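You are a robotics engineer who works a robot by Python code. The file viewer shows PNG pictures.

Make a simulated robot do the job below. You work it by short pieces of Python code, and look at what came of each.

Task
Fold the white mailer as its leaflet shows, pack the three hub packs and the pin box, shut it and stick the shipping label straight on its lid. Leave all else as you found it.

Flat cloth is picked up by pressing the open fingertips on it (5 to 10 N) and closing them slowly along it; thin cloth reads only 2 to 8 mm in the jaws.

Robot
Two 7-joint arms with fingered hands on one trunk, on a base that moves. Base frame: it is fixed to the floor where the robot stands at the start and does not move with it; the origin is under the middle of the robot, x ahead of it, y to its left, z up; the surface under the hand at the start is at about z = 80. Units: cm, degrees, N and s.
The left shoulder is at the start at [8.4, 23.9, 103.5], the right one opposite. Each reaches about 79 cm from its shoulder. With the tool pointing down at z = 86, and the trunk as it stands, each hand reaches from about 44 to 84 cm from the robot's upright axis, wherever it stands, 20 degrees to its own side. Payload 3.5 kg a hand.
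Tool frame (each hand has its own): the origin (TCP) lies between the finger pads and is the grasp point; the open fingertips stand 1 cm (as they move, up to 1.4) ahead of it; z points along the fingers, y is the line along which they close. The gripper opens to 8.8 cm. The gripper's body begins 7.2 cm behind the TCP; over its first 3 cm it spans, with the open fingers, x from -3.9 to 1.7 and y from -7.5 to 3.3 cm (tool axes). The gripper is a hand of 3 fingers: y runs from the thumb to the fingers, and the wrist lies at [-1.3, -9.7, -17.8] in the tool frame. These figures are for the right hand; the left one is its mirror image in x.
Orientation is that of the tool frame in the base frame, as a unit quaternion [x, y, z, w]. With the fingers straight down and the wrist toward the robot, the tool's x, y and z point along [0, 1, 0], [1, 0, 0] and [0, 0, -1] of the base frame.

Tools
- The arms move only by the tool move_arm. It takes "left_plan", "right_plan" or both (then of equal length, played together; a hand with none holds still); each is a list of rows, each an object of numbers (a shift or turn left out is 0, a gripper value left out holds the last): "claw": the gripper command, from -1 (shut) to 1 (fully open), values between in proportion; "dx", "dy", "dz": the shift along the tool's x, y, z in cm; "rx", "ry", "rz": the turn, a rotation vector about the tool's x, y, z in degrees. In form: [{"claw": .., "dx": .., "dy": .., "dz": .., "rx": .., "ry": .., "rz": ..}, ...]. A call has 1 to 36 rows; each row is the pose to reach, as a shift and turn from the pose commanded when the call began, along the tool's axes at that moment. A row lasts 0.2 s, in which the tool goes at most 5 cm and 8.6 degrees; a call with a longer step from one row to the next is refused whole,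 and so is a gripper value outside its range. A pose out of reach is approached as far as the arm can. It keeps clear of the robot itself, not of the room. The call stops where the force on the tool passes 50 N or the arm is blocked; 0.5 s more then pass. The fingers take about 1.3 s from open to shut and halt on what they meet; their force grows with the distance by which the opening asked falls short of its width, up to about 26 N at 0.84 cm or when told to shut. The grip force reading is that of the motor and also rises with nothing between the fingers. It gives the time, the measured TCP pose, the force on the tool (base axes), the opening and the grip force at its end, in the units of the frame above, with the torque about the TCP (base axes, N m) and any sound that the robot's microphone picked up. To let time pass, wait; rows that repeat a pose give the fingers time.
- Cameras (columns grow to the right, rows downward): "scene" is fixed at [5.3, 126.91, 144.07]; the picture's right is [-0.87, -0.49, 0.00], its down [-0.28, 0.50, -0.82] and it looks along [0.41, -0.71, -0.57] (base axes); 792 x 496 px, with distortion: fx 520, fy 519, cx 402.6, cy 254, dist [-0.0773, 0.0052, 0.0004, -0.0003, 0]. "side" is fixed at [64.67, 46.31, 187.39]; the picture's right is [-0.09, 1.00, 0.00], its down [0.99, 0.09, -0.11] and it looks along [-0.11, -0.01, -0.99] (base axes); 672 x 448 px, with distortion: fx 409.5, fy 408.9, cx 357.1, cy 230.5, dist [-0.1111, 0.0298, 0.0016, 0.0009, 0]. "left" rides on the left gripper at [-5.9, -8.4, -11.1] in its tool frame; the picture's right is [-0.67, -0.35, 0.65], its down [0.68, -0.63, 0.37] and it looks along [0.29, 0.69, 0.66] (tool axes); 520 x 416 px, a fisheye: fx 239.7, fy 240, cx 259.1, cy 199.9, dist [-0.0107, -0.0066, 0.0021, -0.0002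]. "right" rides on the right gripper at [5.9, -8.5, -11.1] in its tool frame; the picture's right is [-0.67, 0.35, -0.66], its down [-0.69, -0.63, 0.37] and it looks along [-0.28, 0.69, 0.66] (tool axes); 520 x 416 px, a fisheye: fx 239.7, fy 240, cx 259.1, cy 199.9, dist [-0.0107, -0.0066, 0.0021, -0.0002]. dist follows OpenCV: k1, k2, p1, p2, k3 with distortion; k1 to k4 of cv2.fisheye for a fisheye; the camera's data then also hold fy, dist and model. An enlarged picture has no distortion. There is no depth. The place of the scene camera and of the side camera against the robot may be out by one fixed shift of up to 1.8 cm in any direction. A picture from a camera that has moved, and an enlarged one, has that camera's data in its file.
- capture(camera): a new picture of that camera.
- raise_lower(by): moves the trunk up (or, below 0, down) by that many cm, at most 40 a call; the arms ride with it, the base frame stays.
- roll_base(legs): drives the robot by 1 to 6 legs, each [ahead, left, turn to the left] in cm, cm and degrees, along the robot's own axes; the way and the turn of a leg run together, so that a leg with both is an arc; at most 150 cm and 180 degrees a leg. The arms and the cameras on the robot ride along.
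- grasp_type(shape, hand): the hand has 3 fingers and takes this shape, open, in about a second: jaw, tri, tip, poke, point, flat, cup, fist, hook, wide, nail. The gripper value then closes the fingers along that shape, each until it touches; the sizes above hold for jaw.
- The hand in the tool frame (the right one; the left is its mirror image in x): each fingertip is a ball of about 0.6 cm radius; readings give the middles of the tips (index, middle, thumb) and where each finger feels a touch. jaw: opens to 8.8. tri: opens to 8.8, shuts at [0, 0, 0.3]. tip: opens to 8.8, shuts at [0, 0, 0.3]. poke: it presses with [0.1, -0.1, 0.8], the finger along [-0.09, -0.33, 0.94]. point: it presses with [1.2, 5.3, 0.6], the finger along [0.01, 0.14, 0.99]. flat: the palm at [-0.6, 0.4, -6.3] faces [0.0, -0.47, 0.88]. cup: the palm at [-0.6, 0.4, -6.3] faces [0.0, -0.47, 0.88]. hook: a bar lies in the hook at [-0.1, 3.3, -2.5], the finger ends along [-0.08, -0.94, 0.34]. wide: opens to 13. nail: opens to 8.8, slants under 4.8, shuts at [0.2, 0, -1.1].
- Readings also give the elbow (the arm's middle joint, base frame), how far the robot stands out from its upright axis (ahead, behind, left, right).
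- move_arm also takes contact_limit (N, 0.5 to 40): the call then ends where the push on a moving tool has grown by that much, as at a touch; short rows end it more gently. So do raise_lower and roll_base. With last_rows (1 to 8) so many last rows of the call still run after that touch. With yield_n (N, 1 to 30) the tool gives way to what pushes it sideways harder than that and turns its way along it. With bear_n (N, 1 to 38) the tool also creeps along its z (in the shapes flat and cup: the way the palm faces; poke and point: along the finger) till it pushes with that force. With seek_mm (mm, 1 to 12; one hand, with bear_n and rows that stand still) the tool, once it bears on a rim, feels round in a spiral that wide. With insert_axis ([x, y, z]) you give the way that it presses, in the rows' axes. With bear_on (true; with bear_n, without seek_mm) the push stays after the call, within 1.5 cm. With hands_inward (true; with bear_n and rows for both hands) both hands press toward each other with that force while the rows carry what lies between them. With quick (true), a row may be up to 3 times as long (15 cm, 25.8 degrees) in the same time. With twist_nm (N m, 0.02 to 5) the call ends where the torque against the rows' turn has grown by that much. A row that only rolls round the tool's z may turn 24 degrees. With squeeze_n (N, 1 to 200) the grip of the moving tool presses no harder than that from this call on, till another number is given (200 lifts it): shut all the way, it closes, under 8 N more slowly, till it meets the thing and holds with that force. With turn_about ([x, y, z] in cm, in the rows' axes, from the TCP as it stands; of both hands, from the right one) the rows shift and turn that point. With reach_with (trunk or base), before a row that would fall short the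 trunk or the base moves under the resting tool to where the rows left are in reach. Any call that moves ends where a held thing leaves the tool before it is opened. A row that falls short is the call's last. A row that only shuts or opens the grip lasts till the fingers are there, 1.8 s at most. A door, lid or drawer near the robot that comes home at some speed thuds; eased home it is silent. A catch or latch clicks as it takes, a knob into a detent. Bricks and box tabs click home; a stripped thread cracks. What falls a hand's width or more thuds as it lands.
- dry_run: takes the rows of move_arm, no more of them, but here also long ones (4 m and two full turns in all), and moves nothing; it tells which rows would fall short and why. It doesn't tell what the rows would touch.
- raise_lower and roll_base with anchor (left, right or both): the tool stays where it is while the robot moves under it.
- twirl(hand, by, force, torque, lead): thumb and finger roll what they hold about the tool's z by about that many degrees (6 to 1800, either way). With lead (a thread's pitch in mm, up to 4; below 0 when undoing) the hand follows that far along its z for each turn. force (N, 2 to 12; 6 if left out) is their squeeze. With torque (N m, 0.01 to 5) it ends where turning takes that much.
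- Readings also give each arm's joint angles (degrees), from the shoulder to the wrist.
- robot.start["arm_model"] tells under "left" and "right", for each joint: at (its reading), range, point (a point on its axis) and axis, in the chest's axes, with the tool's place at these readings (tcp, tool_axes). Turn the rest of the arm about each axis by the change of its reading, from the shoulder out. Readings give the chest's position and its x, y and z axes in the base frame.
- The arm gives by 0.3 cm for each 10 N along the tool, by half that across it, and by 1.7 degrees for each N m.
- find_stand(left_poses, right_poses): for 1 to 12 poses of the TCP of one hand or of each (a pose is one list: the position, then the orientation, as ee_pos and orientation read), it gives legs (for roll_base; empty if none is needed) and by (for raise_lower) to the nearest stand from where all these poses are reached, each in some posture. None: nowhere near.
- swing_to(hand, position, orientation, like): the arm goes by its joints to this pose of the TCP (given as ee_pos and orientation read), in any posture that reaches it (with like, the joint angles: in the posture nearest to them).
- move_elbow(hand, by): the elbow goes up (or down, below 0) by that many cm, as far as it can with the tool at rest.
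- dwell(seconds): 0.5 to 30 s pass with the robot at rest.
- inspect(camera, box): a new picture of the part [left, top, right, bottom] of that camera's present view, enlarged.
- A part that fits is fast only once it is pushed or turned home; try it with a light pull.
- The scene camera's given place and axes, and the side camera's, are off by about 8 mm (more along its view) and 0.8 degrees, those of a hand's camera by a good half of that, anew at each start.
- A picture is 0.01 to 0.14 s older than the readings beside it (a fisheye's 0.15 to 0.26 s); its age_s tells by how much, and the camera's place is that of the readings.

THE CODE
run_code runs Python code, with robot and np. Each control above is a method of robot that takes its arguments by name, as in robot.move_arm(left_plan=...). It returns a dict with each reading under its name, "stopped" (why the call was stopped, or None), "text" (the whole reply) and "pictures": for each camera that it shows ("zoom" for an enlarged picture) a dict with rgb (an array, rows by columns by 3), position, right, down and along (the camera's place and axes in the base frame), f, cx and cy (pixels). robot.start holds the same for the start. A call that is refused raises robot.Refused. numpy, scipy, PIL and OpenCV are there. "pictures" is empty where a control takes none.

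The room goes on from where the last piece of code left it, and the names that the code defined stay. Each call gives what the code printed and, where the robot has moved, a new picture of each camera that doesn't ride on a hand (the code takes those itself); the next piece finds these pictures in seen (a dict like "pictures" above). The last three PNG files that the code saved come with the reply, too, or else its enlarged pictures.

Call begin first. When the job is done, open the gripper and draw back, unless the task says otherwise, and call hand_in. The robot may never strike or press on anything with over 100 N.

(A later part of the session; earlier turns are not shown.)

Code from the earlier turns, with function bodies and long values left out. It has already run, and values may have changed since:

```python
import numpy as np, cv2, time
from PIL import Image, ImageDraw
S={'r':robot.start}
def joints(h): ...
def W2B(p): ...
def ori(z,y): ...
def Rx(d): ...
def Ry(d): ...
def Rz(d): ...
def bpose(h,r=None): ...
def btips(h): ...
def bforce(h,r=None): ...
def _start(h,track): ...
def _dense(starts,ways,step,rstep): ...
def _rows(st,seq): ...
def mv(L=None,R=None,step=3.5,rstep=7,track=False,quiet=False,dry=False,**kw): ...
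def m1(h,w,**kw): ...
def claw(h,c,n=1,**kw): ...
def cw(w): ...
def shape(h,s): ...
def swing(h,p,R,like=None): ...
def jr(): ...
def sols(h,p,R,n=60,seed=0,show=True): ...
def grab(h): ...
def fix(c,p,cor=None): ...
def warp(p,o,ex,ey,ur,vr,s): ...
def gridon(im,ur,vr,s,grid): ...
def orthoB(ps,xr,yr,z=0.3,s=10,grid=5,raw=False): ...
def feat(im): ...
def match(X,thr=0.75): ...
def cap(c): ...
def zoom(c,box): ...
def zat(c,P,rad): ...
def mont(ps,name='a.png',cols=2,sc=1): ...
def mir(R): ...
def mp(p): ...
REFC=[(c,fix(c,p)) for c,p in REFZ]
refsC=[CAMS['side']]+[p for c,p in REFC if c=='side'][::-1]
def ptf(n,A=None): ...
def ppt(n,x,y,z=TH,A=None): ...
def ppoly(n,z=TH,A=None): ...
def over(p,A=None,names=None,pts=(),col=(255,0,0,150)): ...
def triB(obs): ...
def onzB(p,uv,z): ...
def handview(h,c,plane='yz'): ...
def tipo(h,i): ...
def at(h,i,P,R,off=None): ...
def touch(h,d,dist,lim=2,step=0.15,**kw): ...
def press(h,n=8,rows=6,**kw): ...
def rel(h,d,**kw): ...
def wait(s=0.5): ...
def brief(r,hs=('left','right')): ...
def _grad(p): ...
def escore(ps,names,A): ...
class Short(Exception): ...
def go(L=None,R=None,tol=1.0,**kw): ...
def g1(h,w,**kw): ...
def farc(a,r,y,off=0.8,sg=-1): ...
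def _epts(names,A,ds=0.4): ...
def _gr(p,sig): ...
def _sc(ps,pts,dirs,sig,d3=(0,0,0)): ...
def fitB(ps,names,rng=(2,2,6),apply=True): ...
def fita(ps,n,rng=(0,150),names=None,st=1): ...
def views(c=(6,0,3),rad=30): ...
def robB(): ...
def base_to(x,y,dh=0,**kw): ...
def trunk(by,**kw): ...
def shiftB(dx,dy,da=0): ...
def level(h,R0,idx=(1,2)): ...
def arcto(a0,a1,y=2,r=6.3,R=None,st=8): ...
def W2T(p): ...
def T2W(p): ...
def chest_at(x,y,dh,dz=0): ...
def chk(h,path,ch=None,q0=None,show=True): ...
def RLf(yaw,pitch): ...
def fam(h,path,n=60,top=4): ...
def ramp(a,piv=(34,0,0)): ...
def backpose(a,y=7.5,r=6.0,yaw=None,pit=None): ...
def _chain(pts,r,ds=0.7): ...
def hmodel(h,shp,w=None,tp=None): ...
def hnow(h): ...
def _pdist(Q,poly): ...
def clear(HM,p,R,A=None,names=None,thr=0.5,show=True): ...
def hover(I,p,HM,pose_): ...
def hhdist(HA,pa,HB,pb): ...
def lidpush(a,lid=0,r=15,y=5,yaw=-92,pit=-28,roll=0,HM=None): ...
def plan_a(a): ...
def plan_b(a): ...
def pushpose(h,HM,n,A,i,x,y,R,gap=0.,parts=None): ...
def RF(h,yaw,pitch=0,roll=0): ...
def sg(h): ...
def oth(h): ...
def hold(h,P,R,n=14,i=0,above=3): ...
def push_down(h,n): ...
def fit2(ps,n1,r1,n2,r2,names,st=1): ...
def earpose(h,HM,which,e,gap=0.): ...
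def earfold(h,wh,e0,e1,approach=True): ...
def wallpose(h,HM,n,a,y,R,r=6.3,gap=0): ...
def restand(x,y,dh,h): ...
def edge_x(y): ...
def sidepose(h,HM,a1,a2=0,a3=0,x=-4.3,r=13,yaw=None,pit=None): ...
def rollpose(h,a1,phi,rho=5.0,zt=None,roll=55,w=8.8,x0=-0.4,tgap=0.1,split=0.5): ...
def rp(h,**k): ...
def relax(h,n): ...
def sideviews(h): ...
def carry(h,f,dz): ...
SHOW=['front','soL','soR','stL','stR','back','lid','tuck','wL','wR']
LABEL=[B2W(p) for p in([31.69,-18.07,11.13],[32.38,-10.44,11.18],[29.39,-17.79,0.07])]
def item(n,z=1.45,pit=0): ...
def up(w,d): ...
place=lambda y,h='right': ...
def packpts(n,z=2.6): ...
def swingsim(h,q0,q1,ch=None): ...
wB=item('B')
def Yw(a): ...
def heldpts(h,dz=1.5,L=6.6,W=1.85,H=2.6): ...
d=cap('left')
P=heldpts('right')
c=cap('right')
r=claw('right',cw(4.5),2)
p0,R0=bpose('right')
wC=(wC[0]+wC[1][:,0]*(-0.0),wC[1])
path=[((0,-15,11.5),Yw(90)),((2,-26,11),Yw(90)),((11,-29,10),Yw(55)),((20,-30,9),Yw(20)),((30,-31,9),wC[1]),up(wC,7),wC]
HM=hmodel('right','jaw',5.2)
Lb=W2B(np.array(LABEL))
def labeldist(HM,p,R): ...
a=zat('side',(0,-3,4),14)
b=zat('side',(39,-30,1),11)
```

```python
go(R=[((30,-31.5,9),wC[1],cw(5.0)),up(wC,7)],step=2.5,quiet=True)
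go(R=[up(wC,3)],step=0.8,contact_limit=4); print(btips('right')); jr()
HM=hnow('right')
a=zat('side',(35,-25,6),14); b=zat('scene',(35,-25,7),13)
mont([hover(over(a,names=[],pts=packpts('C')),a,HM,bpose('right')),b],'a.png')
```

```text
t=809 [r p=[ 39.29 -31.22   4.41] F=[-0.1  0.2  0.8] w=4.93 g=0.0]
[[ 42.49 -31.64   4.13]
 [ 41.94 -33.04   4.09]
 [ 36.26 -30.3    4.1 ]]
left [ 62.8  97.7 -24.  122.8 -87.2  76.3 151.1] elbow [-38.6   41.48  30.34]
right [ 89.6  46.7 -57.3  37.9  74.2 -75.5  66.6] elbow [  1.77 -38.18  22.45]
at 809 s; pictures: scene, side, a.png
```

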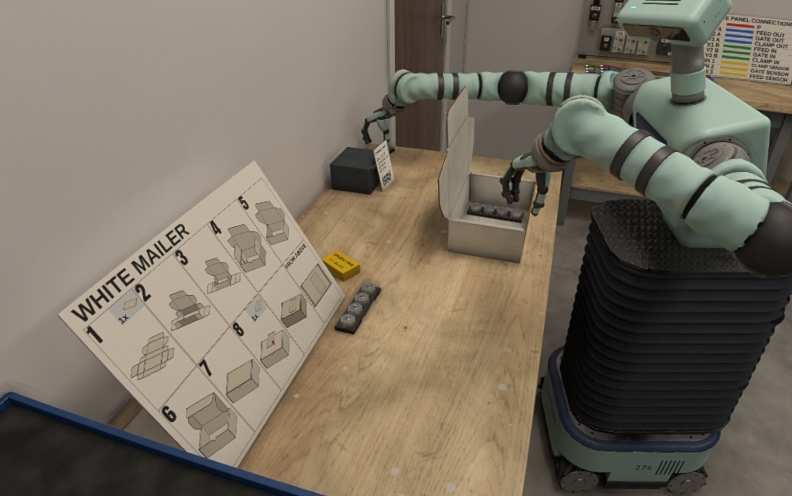

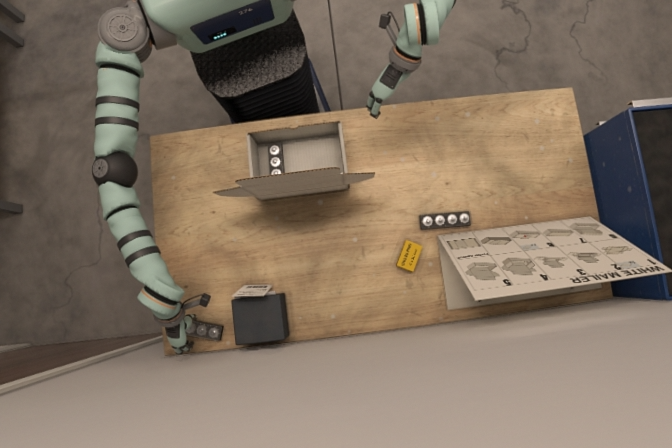

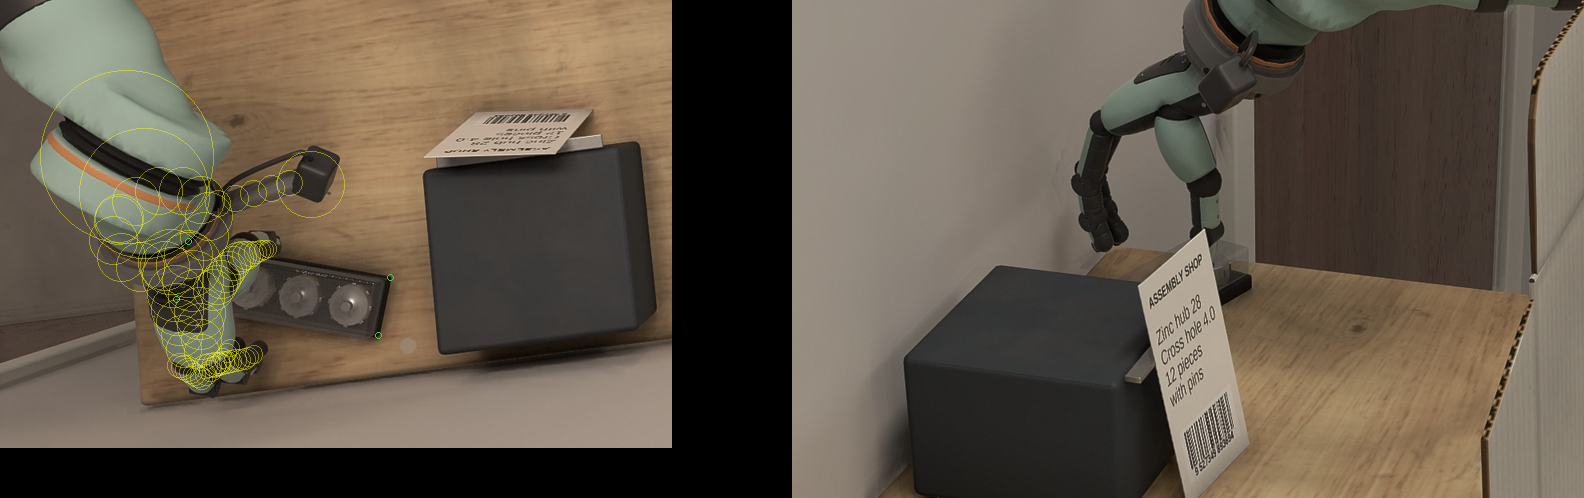

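```python
go(R=[(wC[0]-[0.1,0,0],wC[1])],step=0.5,contact_limit=4); print(btips('right'))
r=claw('right',-1,2,squeeze_n=16); brief(r,['right'])
assert 2.5<S['r']['right_width']<3.8
p0,R0=bpose('right')
go(R=[(p0+[-0.3,-0.2,3],R0)],step=0.8); print(S['r']['right_moment'])
path=[((37,-32,8),wC[1]),((28,-32,9),Yw(0)),((17,-30,9.5),Yw(25)),((9,-29,10.5),Yw(55)),((1,-26,12),Yw(90)),((-0.4,-15,12),Yw(90)),((-0.2,-1.2,12),Yw(90))]
go(R=path,step=2.2,rstep=6); jr(); print(btips('right'))
print(hhdist(hnow('right'),bpose('right'),hnow('left'),bpose('left')))
a=zat('side',(0,-2,8),16); b=zat('scene',(0,-2,8),14)
P=heldpts('right')
mont([over(a,names=[],pts=P),over(b,names=[],pts=P)],'a.png',cols=2)
```

```text
t=811 [r p=[ 38.87 -31.05   1.41] F=[-0.  -0.2 -0.1] w=4.93 g=0.1]
[[ 42.08 -31.46   1.16]
 [ 41.54 -32.87   1.11]
 [ 35.85 -30.14   1.08]]
t=812 [r p=[ 38.88 -31.02   1.38] F=[-0.4  0.5  1.7] w=3.19 g=15.8]
  | right_touch: [[0.39, 1.85, 0.37], [-0.98, 1.83, 0.4], [0.02, -1.93, 0.35]]
t=813 [r p=[ 38.47 -31.35   4.41] F=[-0.7 -0.3 -2. ] w=3.12 g=16.4]
  | right_touch: [[0.51, 1.78, 0.35], [-1.11, 1.74, 0.34], [0.0, -1.89, 0.23]]
[0.01, 0.0, 0.01]
t=822 [r p=[-0.13 -1.35 12.05] F=[-0.1  0.4 -1.6] w=2.98 g=15.6]
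  | right_touch: [[0.45, 1.83, 0.32], [-0.92, 1.75, 0.29], [0.03, -1.81, 0.28]]
left [ 62.2  97.1 -24.7 122.8 -87.9  75.8 151.2] elbow [-38.91  41.07  30.73]
right [ 92.5  50.1 -58.8 113.9 107.7 -74.5  29. ] elbow [  1.62 -39.58  24.92]
[[-0.59  0.7  11.81]
 [ 0.74  0.77 11.76]
 [-0.15 -3.54 11.85]]
(16.9, np.str_('index'), np.str_('index'))
at 822 s; pictures: scene, side, a.png
```

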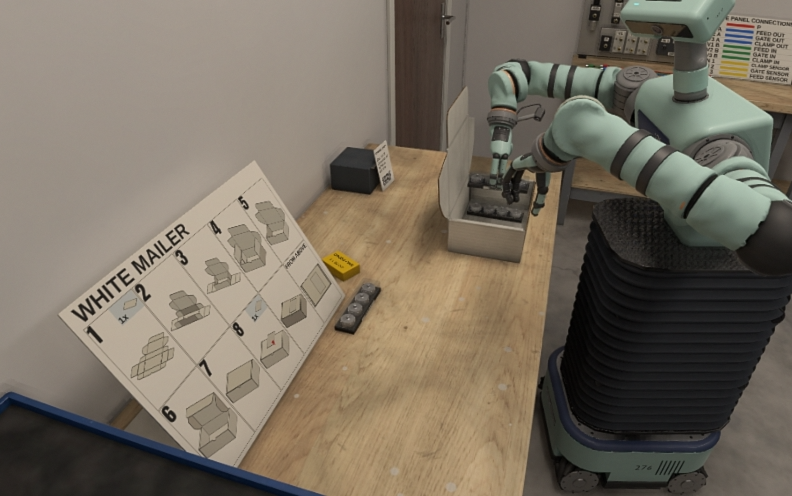

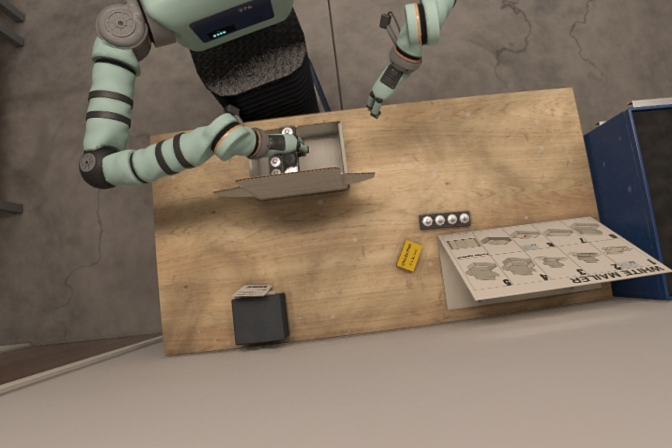

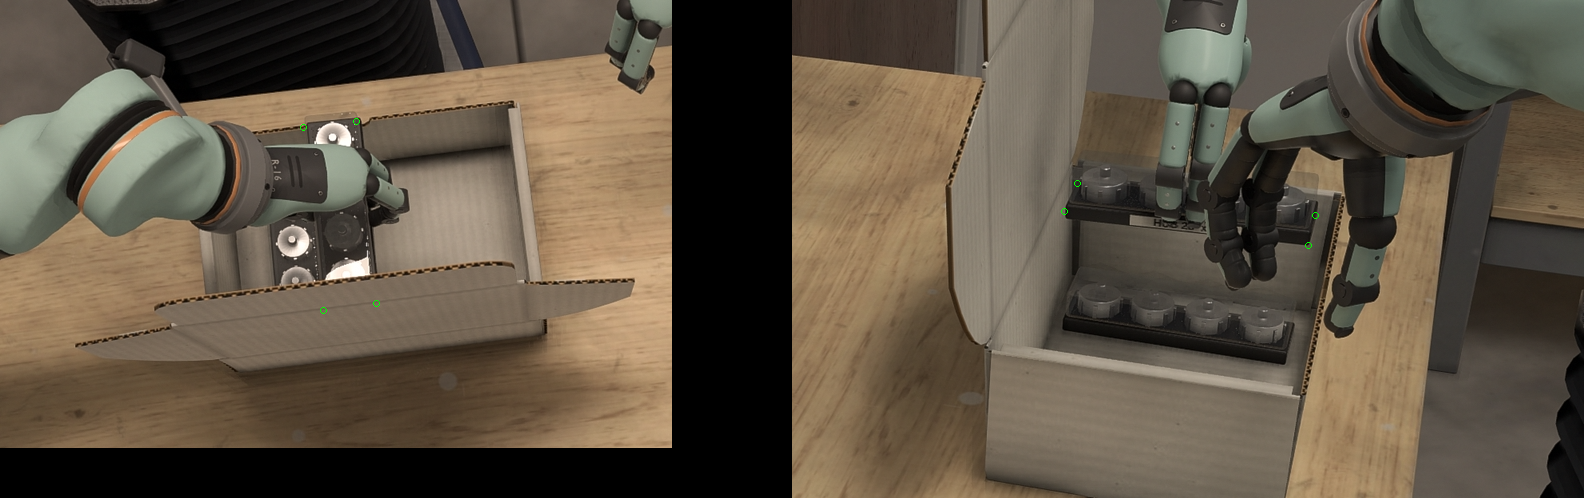

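```python
go(R=[((0.1,-1.0,10),Yw(90)),((0.15,-1.0,5),Yw(90)),((0.35,-1.0,2.4),Yw(90))],step=0.5,contact_limit=2.5)
r=touch('right',(0,0,-1),1.5,lim=2.5,step=0.15); 
rel('right',(0,0,-0.1),quiet=True); print(bforce('right',wait(0.5)),bpose('right')[0])
assert bpose('right')[0][2]<2.0
r=claw('right',cw(4.0),2); brief(r,['right'])
p0,R0=bpose('right')
go(R=[(p0+[0,0.05,3],R0),((0.3,-1,11.5),R0)],step=1.2,contact_limit=4)
go(R=[((0,-15,11.5),Yw(90)),((0,-24,12),Yw(90))],step=3); jr()
a=zat('side',(0,-2,4),15); b=zat('scene',(0,-2,4),14); mont([over(a,names=SHOW),b],'a.png')
```

```text
t=827 [r p=[ 0.17 -0.72  2.43] F=[ 0.8  0.1 -1.6] w=2.97 g=16.1]
  | right_touch: [[0.47, 1.73, 0.37], [-0.88, 1.82, 0.31], [-0.1, -1.84, 0.19]]
t=829 STOP: stopped in row 6 (right hand): the force on the tool changed by as much as was asked; the commanded pose now l [r p=[ 0.29 -0.85  1.82] F=[-0.  -1.  -1.4] w=3.07 g=16.1]
  | right_touch: [[0.53, 1.69, 0.28], [-0.88, 1.75, 0.35], [-0.03, -1.9, 0.25]]
[ 0.26 -0.67  1.5 ] [ 0.3  -0.82  1.8 ]
t=831 [r p=[ 0.25 -0.87  1.84] F=[0.2 0.2 0.2] w=3.97 g=0.2]
  | right_touch: [-, -, [0.03, -4.02, -1.14]]
t=835 [r p=[ 0.38 -0.91 11.53] F=[ 0.4 -0.2 -0.2] w=4.05 g=0.1]
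t=838 [r p=[ -0.21 -24.15  11.93] F=[0.  0.6 0.6] w=4.05 g=0.0]
left [ 62.3  96.8 -24.9 122.6 -88.   75.9 151.1] elbow [-38.76  41.36  30.28]
right [ 64.4  97.3 -40.7 130.7 135.  -63.3 -10.9] elbow [-12.8  -59.38  30.31]
at 838 s; pictures: scene, side, a.png
```

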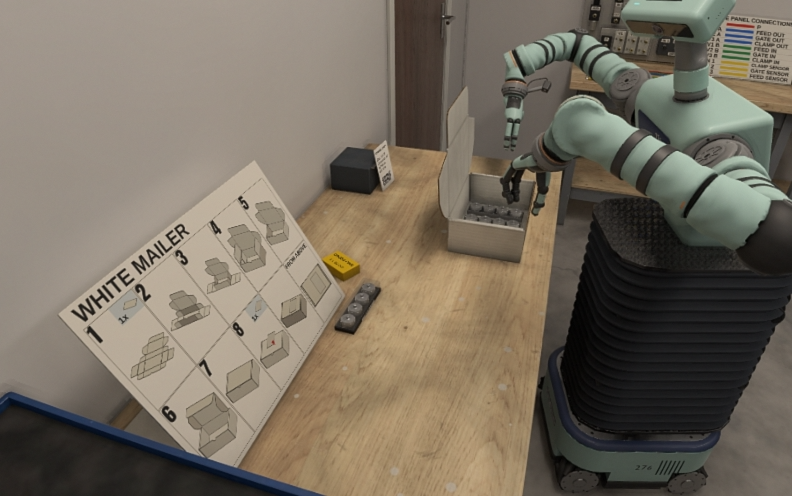

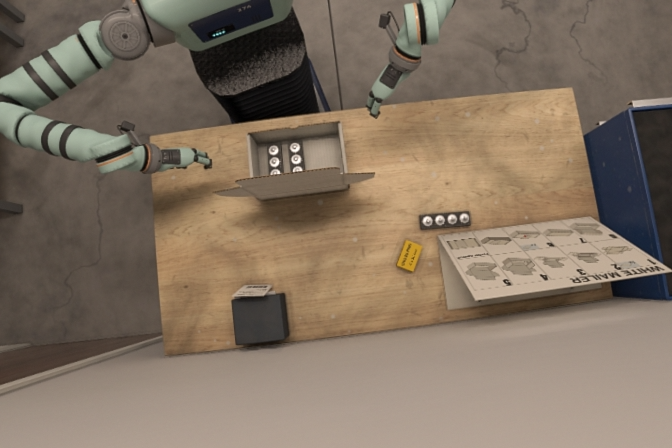

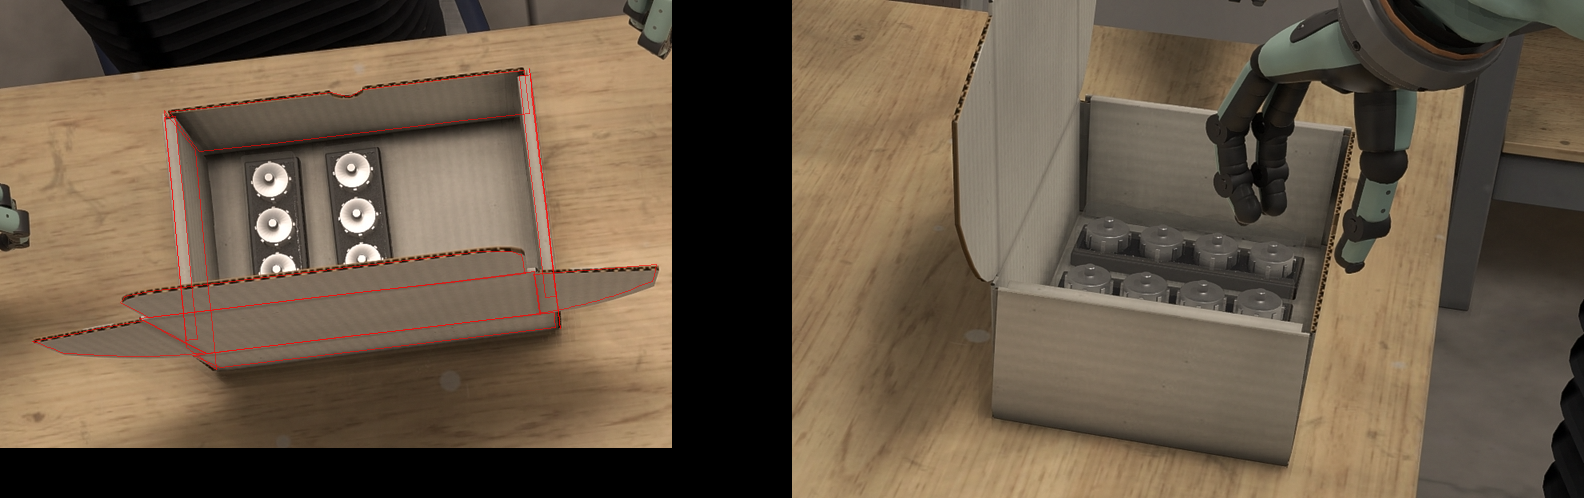

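```python
wA=item('A'); wA=(wA[0]+[-0.25,0,0],wA[1]); wP=item('pin',z=1.1)
pA=[((5,32,13),Yw(-15)),((14,35,9),wA[1]),up(wA,6),wA,up(wA,4),((14,34,9),Yw(-10)),((7,31,11),Yw(-50)),((0,26,12),Yw(-90)),((-0.4,15,12),Yw(-90)),((0,4.3,12),Yw(-90)),((0.3,4.3,1.8),Yw(-90))]
for st in [(-44,12,-8),(-46,16,-12)]:
    ch=chest_at(*st); print(st)
    for q0 in (joints('left'),[70,75,-60,115,90,-70,60]):
        chk('left',pA,ch,q0); print()
```

```text
(-44, 12, -8)
  e=2.1 mg=3 [  40.   60.    8.  133. -161.  130.  169.] elbow [-14.  56.  12.] wrist [-3. 38. 31.]
  e=4.2 mg=3 [  43.   58.    1.  111. -161.  116.  169.] elbow [-13.  55.  12.] wrist [ 7. 41. 28.]
  e=3.6 mg=3 [  48.   56.   -5.  100. -161.  108.  169.] elbow [-11.  53.  12.] wrist [11. 41. 26.]
  e=4.1 mg=3 [  42.   51.   -4.   98. -161.   99.  169.] elbow [-13.  53.   9.] wrist [11. 41. 20.]
  e=3.8 mg=3 [  46.   55.   -5.  100. -161.  105.  169.] elbow [-11.  53.  11.] wrist [11. 41. 24.]
  e=2.4 mg=3 [  43.   58.   -1.  114. -161.  114.  169.] elbow [-12.  55.  12.] wrist [ 6. 39. 27.]
  e=0.0 mg=21 [  39.   59.    5.  123. -140.  112.  146.] elbow [-14.  56.  11.] wrist [ 2. 39. 29.]
  e=0.0 mg=19 [  46.   59.   -2.  125. -119.  115.  120.] elbow [-12.  55.  13.] wrist [ 1. 36. 30.]
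  e=0.0 mg=20 [  61.   46.  -20.  124. -130.  112.  136.] elbow [-6. 47. 12.] wrist [ 1. 25. 30.]
  e=0.0 mg=25 [  73.   32.  -33.  113. -139.  109.  144.] elbow [-2. 37. 13.] wrist [ 1. 14. 30.]
  e=0.0 mg=19 [  61.   30.  -38.  112. -145.   98.  140.] elbow [-6. 39.  7.] wrist [ 2. 14. 20.]

  e=0.0 mg=6 [ 76. 102. -51. 138.  94. -74.  80.] elbow [-18.  61.  33.] wrist [-4. 36. 31.]
  e=0.0 mg=24 [ 73.  90. -55. 120.  85. -78.  85.] elbow [-14.  59.  29.] wrist [ 4. 37. 27.]
  e=0.0 mg=36 [ 74.  83. -56. 108.  83. -75.  77.] elbow [-11.  57.  27.] wrist [ 9. 37. 25.]
  e=0.0 mg=37 [ 68.  80. -58. 107.  73. -69.  79.] elbow [-11.  57.  24.] wrist [ 9. 37. 19.]
  e=0.0 mg=36 [ 72.  82. -57. 108.  80. -73.  78.] elbow [-11.  57.  26.] wrist [ 9. 37. 23.]
  e=0.0 mg=25 [ 72.  90. -54. 119.  86. -73.  75.] elbow [-14.  59.  29.] wrist [ 5. 37. 27.]
  e=0.0 mg=19 [ 69.  99. -50. 125. 112. -56.  20.] elbow [-17.  61.  31.] wrist [ 2. 39. 29.]
  e=0.0 mg=17 [ 71.  93. -46. 127. 138. -68. -15.] elbow [-15.  59.  29.] wrist [ 1. 36. 30.]
  e=0.0 mg=19 [ 84.  71. -54. 125. 121. -70.  10.] elbow [-6. 52. 26.] wrist [ 1. 25. 30.]
  e=0.0 mg=30 [ 94.  51. -61. 114. 111. -72.  22.] elbow [-1. 42. 26.] wrist [ 1. 14. 30.]
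  e=0.0 mg=31 [ 82.  47. -65. 113.  96. -65.  17.] elbow [-2. 43. 19.] wrist [ 2. 14. 20.]

(-46, 16, -12)
  e=3.3 mg=3 [  41.   60.    7.  130. -161.  130.  169.] elbow [-12.  58.  13.] wrist [-2. 39. 32.]
  e=5.2 mg=3 [  44.   59.    1.  109. -161.  116.  169.] elbow [-11.  57.  12.] wrist [ 7. 42. 28.]
  e=4.5 mg=3 [  50.   56.   -5.   97. -161.  109.  169.] elbow [-9. 55. 13.] wrist [12. 41. 26.]
  e=4.9 mg=3 [  42.   51.   -3.   96. -161.  100.  169.] elbow [-12.  54.   9.] wrist [12. 42. 20.]
  e=4.7 mg=3 [  47.   55.   -5.   97. -161.  106.  169.] elbow [-10.  55.  11.] wrist [12. 42. 24.]
  e=3.4 mg=3 [  44.   58.   -1.  111. -161.  114.  169.] elbow [-11.  56.  12.] wrist [ 7. 40. 28.]
  e=0.0 mg=21 [  41.   58.    3.  123. -143.  112.  150.] elbow [-13.  57.  11.] wrist [ 2. 39. 29.]
  e=0.0 mg=20 [  47.   57.   -4.  124. -123.  115.  124.] elbow [-10.  55.  12.] wrist [ 1. 36. 30.]
  e=0.0 mg=23 [  63.   44.  -21.  121. -133.  112.  138.] elbow [-5. 47. 12.] wrist [ 1. 25. 30.]
  e=0.0 mg=23 [  75.   30.  -32.  108. -141.  108.  144.] elbow [-2. 38. 14.] wrist [ 1. 14. 30.]
  e=0.0 mg=18 [  62.   28.  -37.  107. -146.   98.  141.] elbow [-6. 39.  8.] wrist [ 2. 14. 20.]

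  e=0.0 mg=7 [ 78.  99. -52. 137.  94. -80.  87.] elbow [-16.  62.  32.] wrist [-4. 36. 31.]
  e=0.0 mg=25 [ 75.  89. -57. 119.  85. -81.  90.] elbow [-12.  60.  29.] wrist [ 4. 37. 27.]
  e=0.0 mg=37 [ 75.  83. -57. 107.  83. -78.  82.] elbow [-10.  59.  27.] wrist [ 9. 37. 25.]
  e=0.0 mg=38 [ 69.  79. -59. 106.  73. -72.  84.] elbow [-9. 58. 24.] wrist [ 9. 37. 19.]
  e=0.0 mg=37 [ 73.  82. -58. 107.  80. -76.  83.] elbow [-10.  59.  26.] wrist [ 9. 37. 23.]
  e=0.0 mg=26 [ 74.  89. -56. 118.  86. -76.  80.] elbow [-12.  60.  28.] wrist [ 5. 37. 27.]
  e=0.0 mg=19 [ 70.  97. -51. 125. 108. -57.  27.] elbow [-15.  62.  31.] wrist [ 2. 39. 29.]
  e=0.0 mg=18 [ 72.  91. -47. 126. 134. -67. -10.] elbow [-13.  61.  29.] wrist [ 1. 36. 30.]
  e=0.0 mg=22 [ 85.  69. -55. 122. 118. -70.  13.] elbow [-5. 53. 26.] wrist [ 1. 25. 30.]
  e=0.0 mg=35 [ 94.  49. -61. 109. 110. -72.  23.] elbow [-0. 42. 26.] wrist [ 1. 14. 30.]
  e=0.0 mg=36 [ 83.  45. -65. 108.  96. -65.  18.] elbow [-1. 43. 19.] wrist [ 2. 14. 20.]
at 838 s; pictures: none, as the robot has not moved
```

```python
w1=((-5,36,22),Yw(-35))
chk('left',[w1]); 
go(L=[((-6,28,20),Yw(-40)),w1]); jr()
for w2 in [((0,38,20),Yw(0)),((0,38,20),Yw(-30)),((3,40,22),Yw(15))]:
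    qb=chk('left',[w2],q0=[70,75,-60,115,90,-70,60])[-1][2]
    swingsim('left',joints('left'),qb)
```

```text
e=0.0 mg=47 [ 60. 100. -26.  94. -84.  88. 122.] elbow [-40.  41.  31.] wrist [-12.  43.  40.]
t=840 [l p=[-5.16 36.16 22.08] F=[0.2 0.4 0.2] w=3.74 g=0.1]
left [ 60.5 100.7 -26.3  94.4 -82.6  87.9 122.3] elbow [-40.28  41.7   31.71]
right [ 64.5  97.2 -40.7 130.8 135.  -63.4 -10.8] elbow [-12.8  -59.38  30.31]
  e=0.0 mg=45 [ 78.  98. -48.  98. 119. -75.  31.] elbow [-38.  41.  32.] wrist [-10.  39.  38.]
    [-5.3 35.8 22.3] elbow [-40.  41.  32.] wrist [-13.  42.  40.]
    [-0.8 31.3 26.9] elbow [-40.  41.  32.] wrist [-12.  42.  40.]
    [ 3.1 29.5 33.1] elbow [-39.  41.  32.] wrist [-12.  42.  39.]
    [ 6.2 31.3 38.5] elbow [-39.  41.  32.] wrist [-11.  41.  39.]
    [ 8.5 35.9 40.5] elbow [-39.  41.  32.] wrist [-11.  41.  39.]
    [ 9.6 40.7 38. ] elbow [-39.  41.  32.] wrist [-11.  41.  39.]
    [ 8.7 43.  32. ] elbow [-38.  41.  32.] wrist [-10.  40.  38.]
    [ 5.4 41.9 25. ] elbow [-38.  41.  32.] wrist [-10.  40.  38.]
    [-0. 38. 20.] elbow [-38.  41.  32.] wrist [-10.  39.  38.]
  e=0.0 mg=23 [ 77.  93. -45.  85. 141. -85.  -6.] elbow [-35.  41.  31.] wrist [-8. 44. 38.]
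    [-5.3 35.8 22.3] elbow [-40.  41.  32.] wrist [-13.  42.  40.]
    [-0.  31.7 27.7] elbow [-39.  41.  31.] wrist [-12.  43.  40.]
    [ 4.4 31.3 34.9] elbow [-39.  41.  31.] wrist [-11.  43.  39.]
    [ 7.8 35.5 40.5] elbow [-38.  41.  31.] wrist [-11.  43.  39.]
    [ 9.8 42.1 41.1] elbow [-38.  41.  31.] wrist [-10.  44.  39.]
    [10.2 47.1 36.3] elbow [-37.  41.  31.] wrist [-10.  44.  39.]
    [ 8.6 47.6 29. ] elbow [-37.  41.  31.] wrist [-9. 44. 38.]
    [ 5.  43.7 22.7] elbow [-36.  41.  31.] wrist [-8. 44. 38.]
    [-0. 38. 20.] elbow [-35.  41.  31.] wrist [-8. 44. 38.]
  e=0.0 mg=52 [ 86.  91. -50.  92. 111. -85.  50.] elbow [-34.  41.  32.] wrist [-7. 39. 40.]
    [-5.3 35.8 22.3] elbow [-40.  41.  32.] wrist [-13.  42.  40.]
    [-0.  31.7 27.3] elbow [-39.  41.  32.] wrist [-12.  42.  40.]
    [ 4.3 30.2 34. ] elbow [-39.  41.  31.] wrist [-11.  42.  40.]
    [ 7.7 32.5 39.8] elbow [-38.  41.  31.] wrist [-10.  42.  40.]
    [10.1 37.4 42.1] elbow [-37.  41.  31.] wrist [-10.  41.  40.]
    [11.2 42.3 39.8] elbow [-36.  41.  31.] wrist [-9. 41. 40.]
    [10.7 44.8 33.9] elbow [-36.  41.  31.] wrist [-8. 40. 40.]
    [ 7.9 43.7 27.1] elbow [-35.  41.  31.] wrist [-7. 39. 40.]
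    [ 3. 40. 22.] elbow [-34.  41.  32.] wrist [-7. 39. 40.]
at 840 s; pictures: scene, side
```

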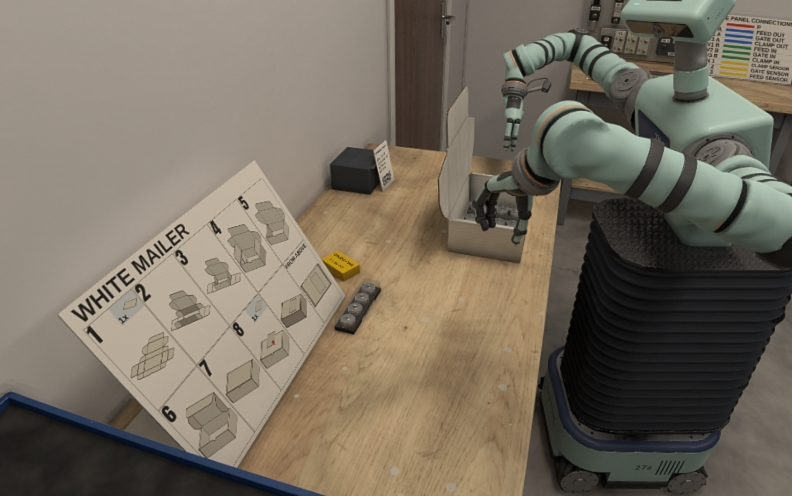

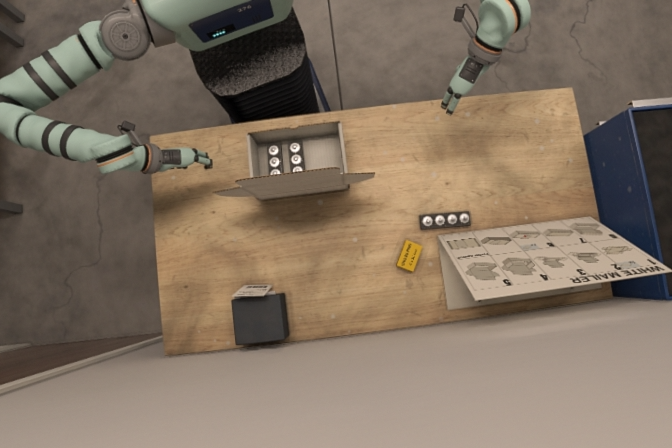

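```python
w2=((0,38,20),Yw(0)); qb=chk('left',[w2],q0=[70,75,-60,115,90,-70,60])[-1][2]
swing('left',w2[0],w2[1],like=qb); jr()
assert joints('left')[4]>0
go(L=[((11,36,13),Yw(0))],quiet=True)
ch=chest_at(-45,8,-3)
chk('left',[bpose('left')],ch); chk('right',[bpose('right')],ch)
base_to(-45,8,-3,anchor='both'); brief(S['r']); jr()
```

```text
e=0.0 mg=45 [ 78.  98. -48.  98. 119. -75.  31.] elbow [-38.  41.  32.] wrist [-10.  39.  38.]
t=843 [l p=[-0.   38.07 20.05] F=[0.2 0.6 1.4] w=3.79 g=0.1]
left [ 80.5  99.6 -49.5  99.3 119.5 -74.8  31.7] elbow [-38.24  40.98  32.31]
right [ 65.1  97.8 -40.2 131.  135.8 -63.7 -10.5] elbow [-12.61 -59.25  29.93]
  e=0.0 mg=25 [ 81.  93. -57. 119.  94. -79.  79.] elbow [-19.  57.  31.] wrist [ 1. 37. 31.]
  e=0.0 mg=7 [ 65.  91. -42. 104. 157. -91. -38.] elbow [-25. -45.  28.] wrist [  1. -34.  30.]
robot at [-45.22   8.22  -3.25]
t=853 [l p=[11.   35.79 13.14] F=[ 0.3  0.2 -0.4] w=3.79 g=0.0] [r p=[ -0.19 -24.29  11.94] F=[0.  0.2 0.1] w=4.05 g=0.2]
left [ 81.3  92.7 -57.6 119.2  92.9 -78.6  79.2] elbow [-19.44  57.41  30.76]
right [108.   96.7 -96.  105.1 163.3 -77.5 -54.2] elbow [-26.1  -43.67  34.6 ]
at 853 s; pictures: scene, side
```

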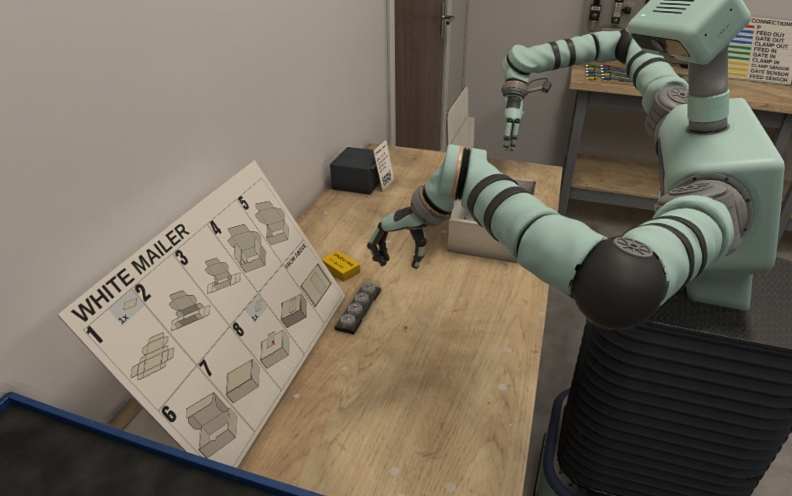

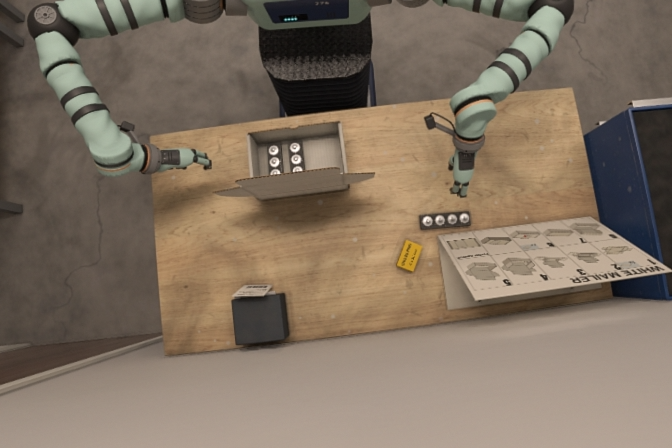

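```python
wA=item('A'); wA=(wA[0]+[-0.2,0,0],wA[1])
go(L=[up(wA,7)+(cw(5.0),),up(wA,3)],step=2,contact_limit=4); print(btips('left'))
a=zat('side',(19,35,2),11); b=zat('scene',(19,35,3),10)
mont([over(a,names=[],pts=packpts('A')),over(b,names=[],pts=packpts('A'))],'a.png')
```

```text
t=858 [l p=[18.68 35.46  4.25] F=[ 0.1 -0.4 -0.9] w=4.84 g=0.1]
[[21.67 34.89  3.8 ]
 [21.83 36.36  3.99]
 [15.59 35.57  3.91]]
at 858 s; pictures: scene, side, a.png
```

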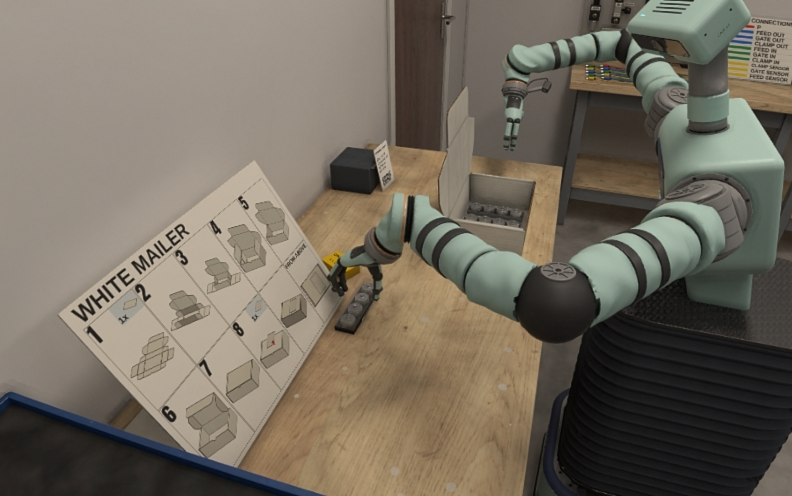

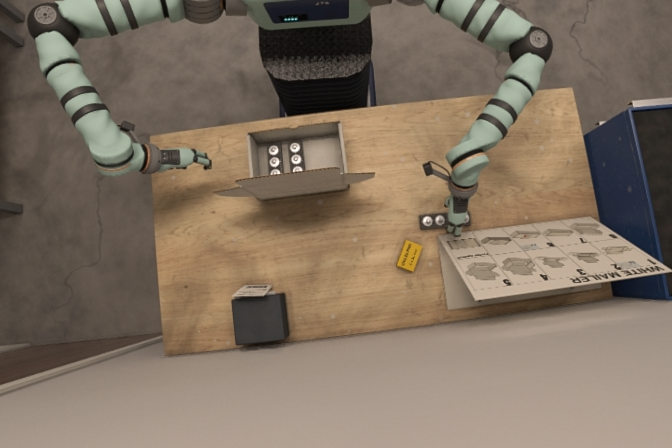

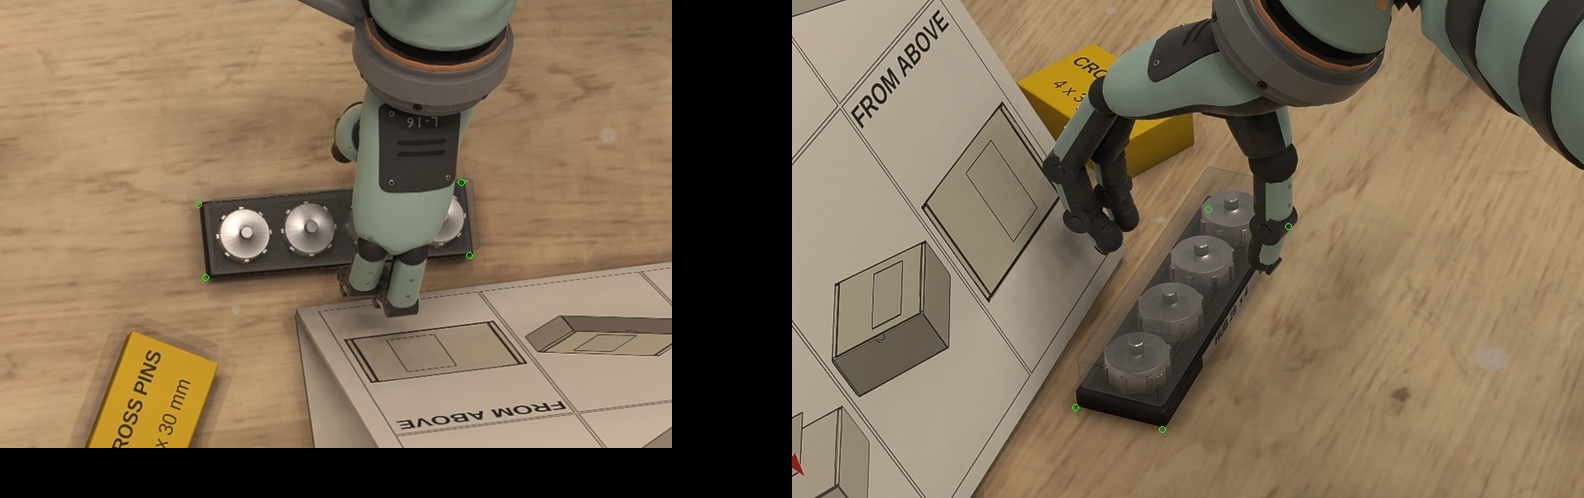

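```python
go(L=[(wA[0]+[0.05,0,0],wA[1])],step=0.5,contact_limit=3); print(btips('left'))
r=claw('left',-1,2,squeeze_n=16); brief(r,['left'])
assert 2.5<S['r']['left_width']<3.8
p0,R0=bpose('left')
go(L=[(p0+[-0.5,0,3],R0)],step=0.8); print(S['r']['left_moment'])
path=[((14,34,9),Yw(-10)),((8,31,10.5),Yw(-50)),((1,26,12),Yw(-90)),((-0.4,15,12),Yw(-90)),((-0.2,4.6,12),Yw(-90))]
go(L=path,step=2.2,rstep=6); jr(); print(btips('left'))
a=zat('side',(0,3,8),16); b=zat('scene',(0,3,8),14)
P=heldpts('left')
mont([over(a,names=[],pts=P),over(b,names=[],pts=P)],'a.png',cols=2)
```

```text
t=860 [l p=[19.21 35.4   1.62] F=[-0.9  0.1  1.9] w=4.94 g=0.1]
  | left_touch: [-, [0.91, 4.6, -0.36], -]
[[22.2  34.81  1.15]
 [22.3  36.23  1.33]
 [16.12 35.53  1.3 ]]
t=862 [l p=[19.22 35.4   1.59] F=[-0.  -0.2  0.7] w=3.05 g=16.5]
  | left_touch: [[-0.56, 1.65, 0.37], [0.87, 1.67, 0.43], [-0.02, -1.94, 0.2]]
t=863 [l p=[18.63 35.32  4.66] F=[-0.1 -0.1 -1.1] w=2.97 g=16.4]
  | left_touch: [[-0.63, 1.74, 0.3], [0.9, 1.68, 0.29], [-0.01, -1.92, 0.37]]
[-0.01, 0.02, -0.03]
t=869 [l p=[-0.41  4.79 11.98] F=[-0.6 -0.4 -1.6] w=2.82 g=16.0]
  | left_touch: [[-0.39, 1.67, 0.32], [0.9, 1.68, 0.6], [0.07, -1.85, 0.26]]
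left [ 92.6  51.  -60.1 113.4 115.5 -72.7  14.7] elbow [-4.54 42.37 25.59]
right [107.3  96.8 -95.5 105.2 163.1 -77.4 -54.3] elbow [-25.96 -43.63  34.61]
[[-0.84  2.77 11.56]
 [ 0.55  2.66 11.69]
 [-0.29  6.94 11.72]]
at 869 s; pictures: scene, side, a.png
```

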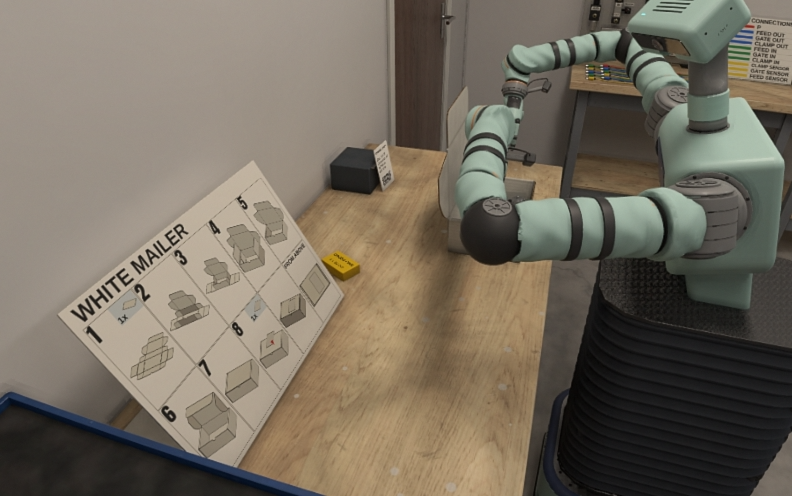

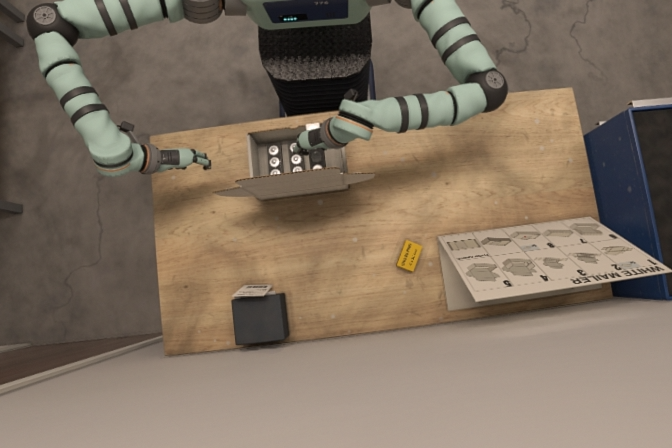

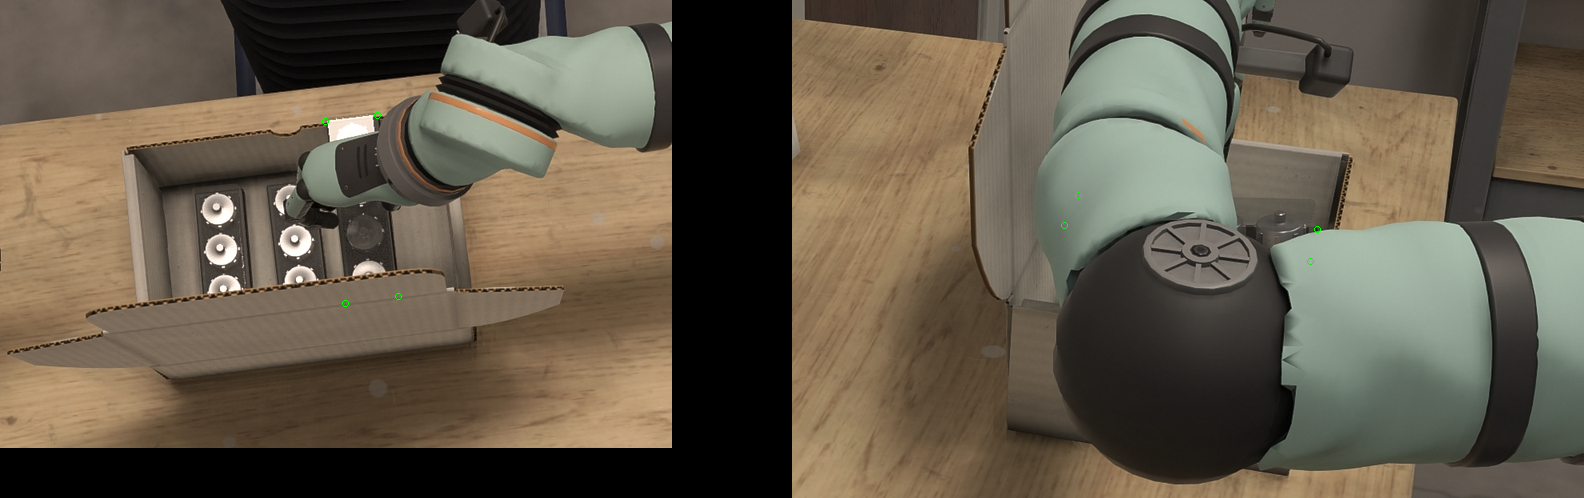

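```python
go(L=[((0.1,4.9,10),Yw(-90)),((0.15,4.9,5),Yw(-90)),((0.35,4.9,2.5),Yw(-90))],step=0.5,contact_limit=2.5)
r=touch('left',(0,0,-1),1.5,lim=2.5,step=0.15); 
rel('left',(0,0,-0.1),quiet=True); print(bforce('left',wait(0.5)),bpose('left')[0])
assert bpose('left')[0][2]<2.1
r=claw('left',cw(4.0),2); brief(r,['left'])
p0,R0=bpose('left')
go(L=[(p0+[0,0,3],R0),((0.3,4.9,7),R0)],step=1.2,contact_limit=4)
a=zat('side',(0,2,4),15); c=cap('side'); d=cap('right')
ref=refsC['side'] if isinstance(refsC,dict) and 'side' in refsC else None
print(type(REFC),type(refsC), REFC.keys() if isinstance(REFC,dict) else len(REFC))
df=np.abs(c['rgb'].astype(int)-robot.start['pictures']['side']['rgb'].astype(int)).sum(2).clip(0,255).astype(np.uint8)
mont([a,Image.fromarray(df).convert('RGB'),d],'a.png')
```

```text
t=874 STOP: stopped in row 22 (left hand): the force on the tool changed by as much as was asked; the commanded pose now l [l p=[0.4  4.84 3.21] F=[ 0.4 -0.3 -0.9] w=2.78 g=16.2]
  | left_touch: [[-0.57, 1.64, 0.38], [0.82, 1.58, 0.29], [-0.05, -2.01, 0.34]]
t=875 STOP: stopped in row 3 (left hand): the force on the tool changed by as much as was asked; the commanded pose now li [l p=[0.36 4.82 3.19] F=[-0.  -0.1  0.6] w=2.80 g=16.0]
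  | left_touch: [[-0.48, 1.74, 0.37], [0.9, 1.65, 0.31], [-0.07, -1.94, 0.29]]
[ 0.08 -0.12 -0.2 ] [0.34 4.8  3.17]
Traceback (most recent call last):
  File "code118", line 4, in <module>
    assert bpose('left')[0][2]<2.1
           ^^^^^^^^^^^^^^^^^^^^^^^
AssertionError
at 876 s; pictures: scene, side
```

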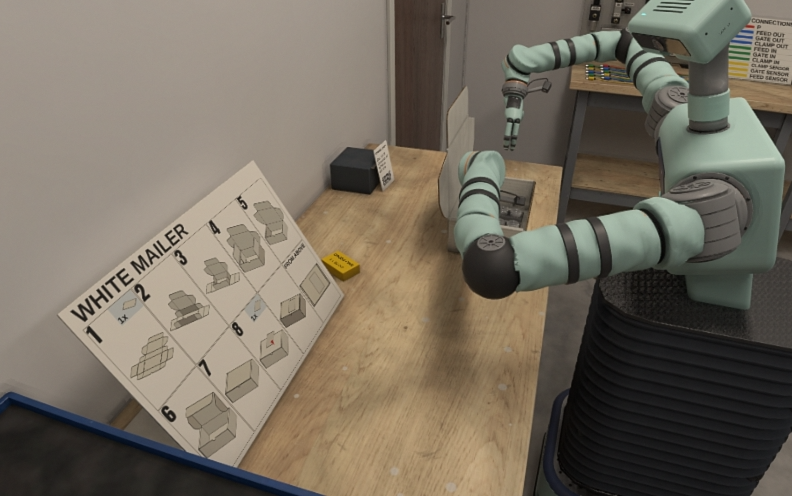

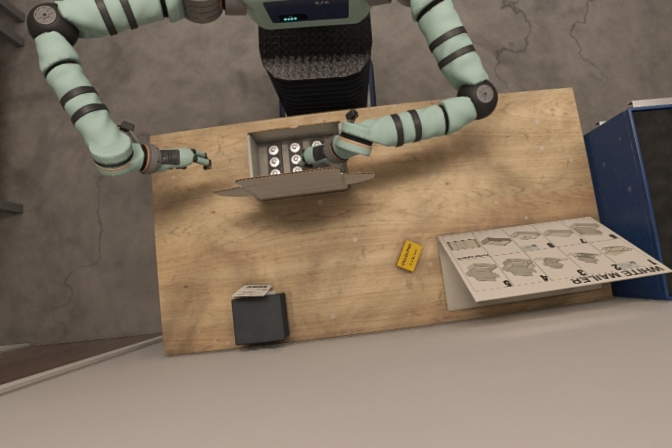

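```python
a=zat('side',(0,4,4),12); b=zat('scene',(0,2,4),12); c=cap('left'); d=cap('right')
P=heldpts('left')
mont([over(a,names=[],pts=P),over(b,names=[],pts=P)],'a.png'); mont([over(c,names=[],pts=P),over(d,names=[],pts=P)],'b.png',sc=1.5)
print(S['r']['left_moment']); clear(hnow('left'),*bpose('left'),thr=3)
```

```text
[-0.02, -0.05, -0.02]
    base:index 1.9, feL:thumb 2.9, beL:thumb 2.8, stL:thumb 2.5, siL:thumb 2.3, table:index 2.2
at 876 s; pictures: a.png, b.png
```

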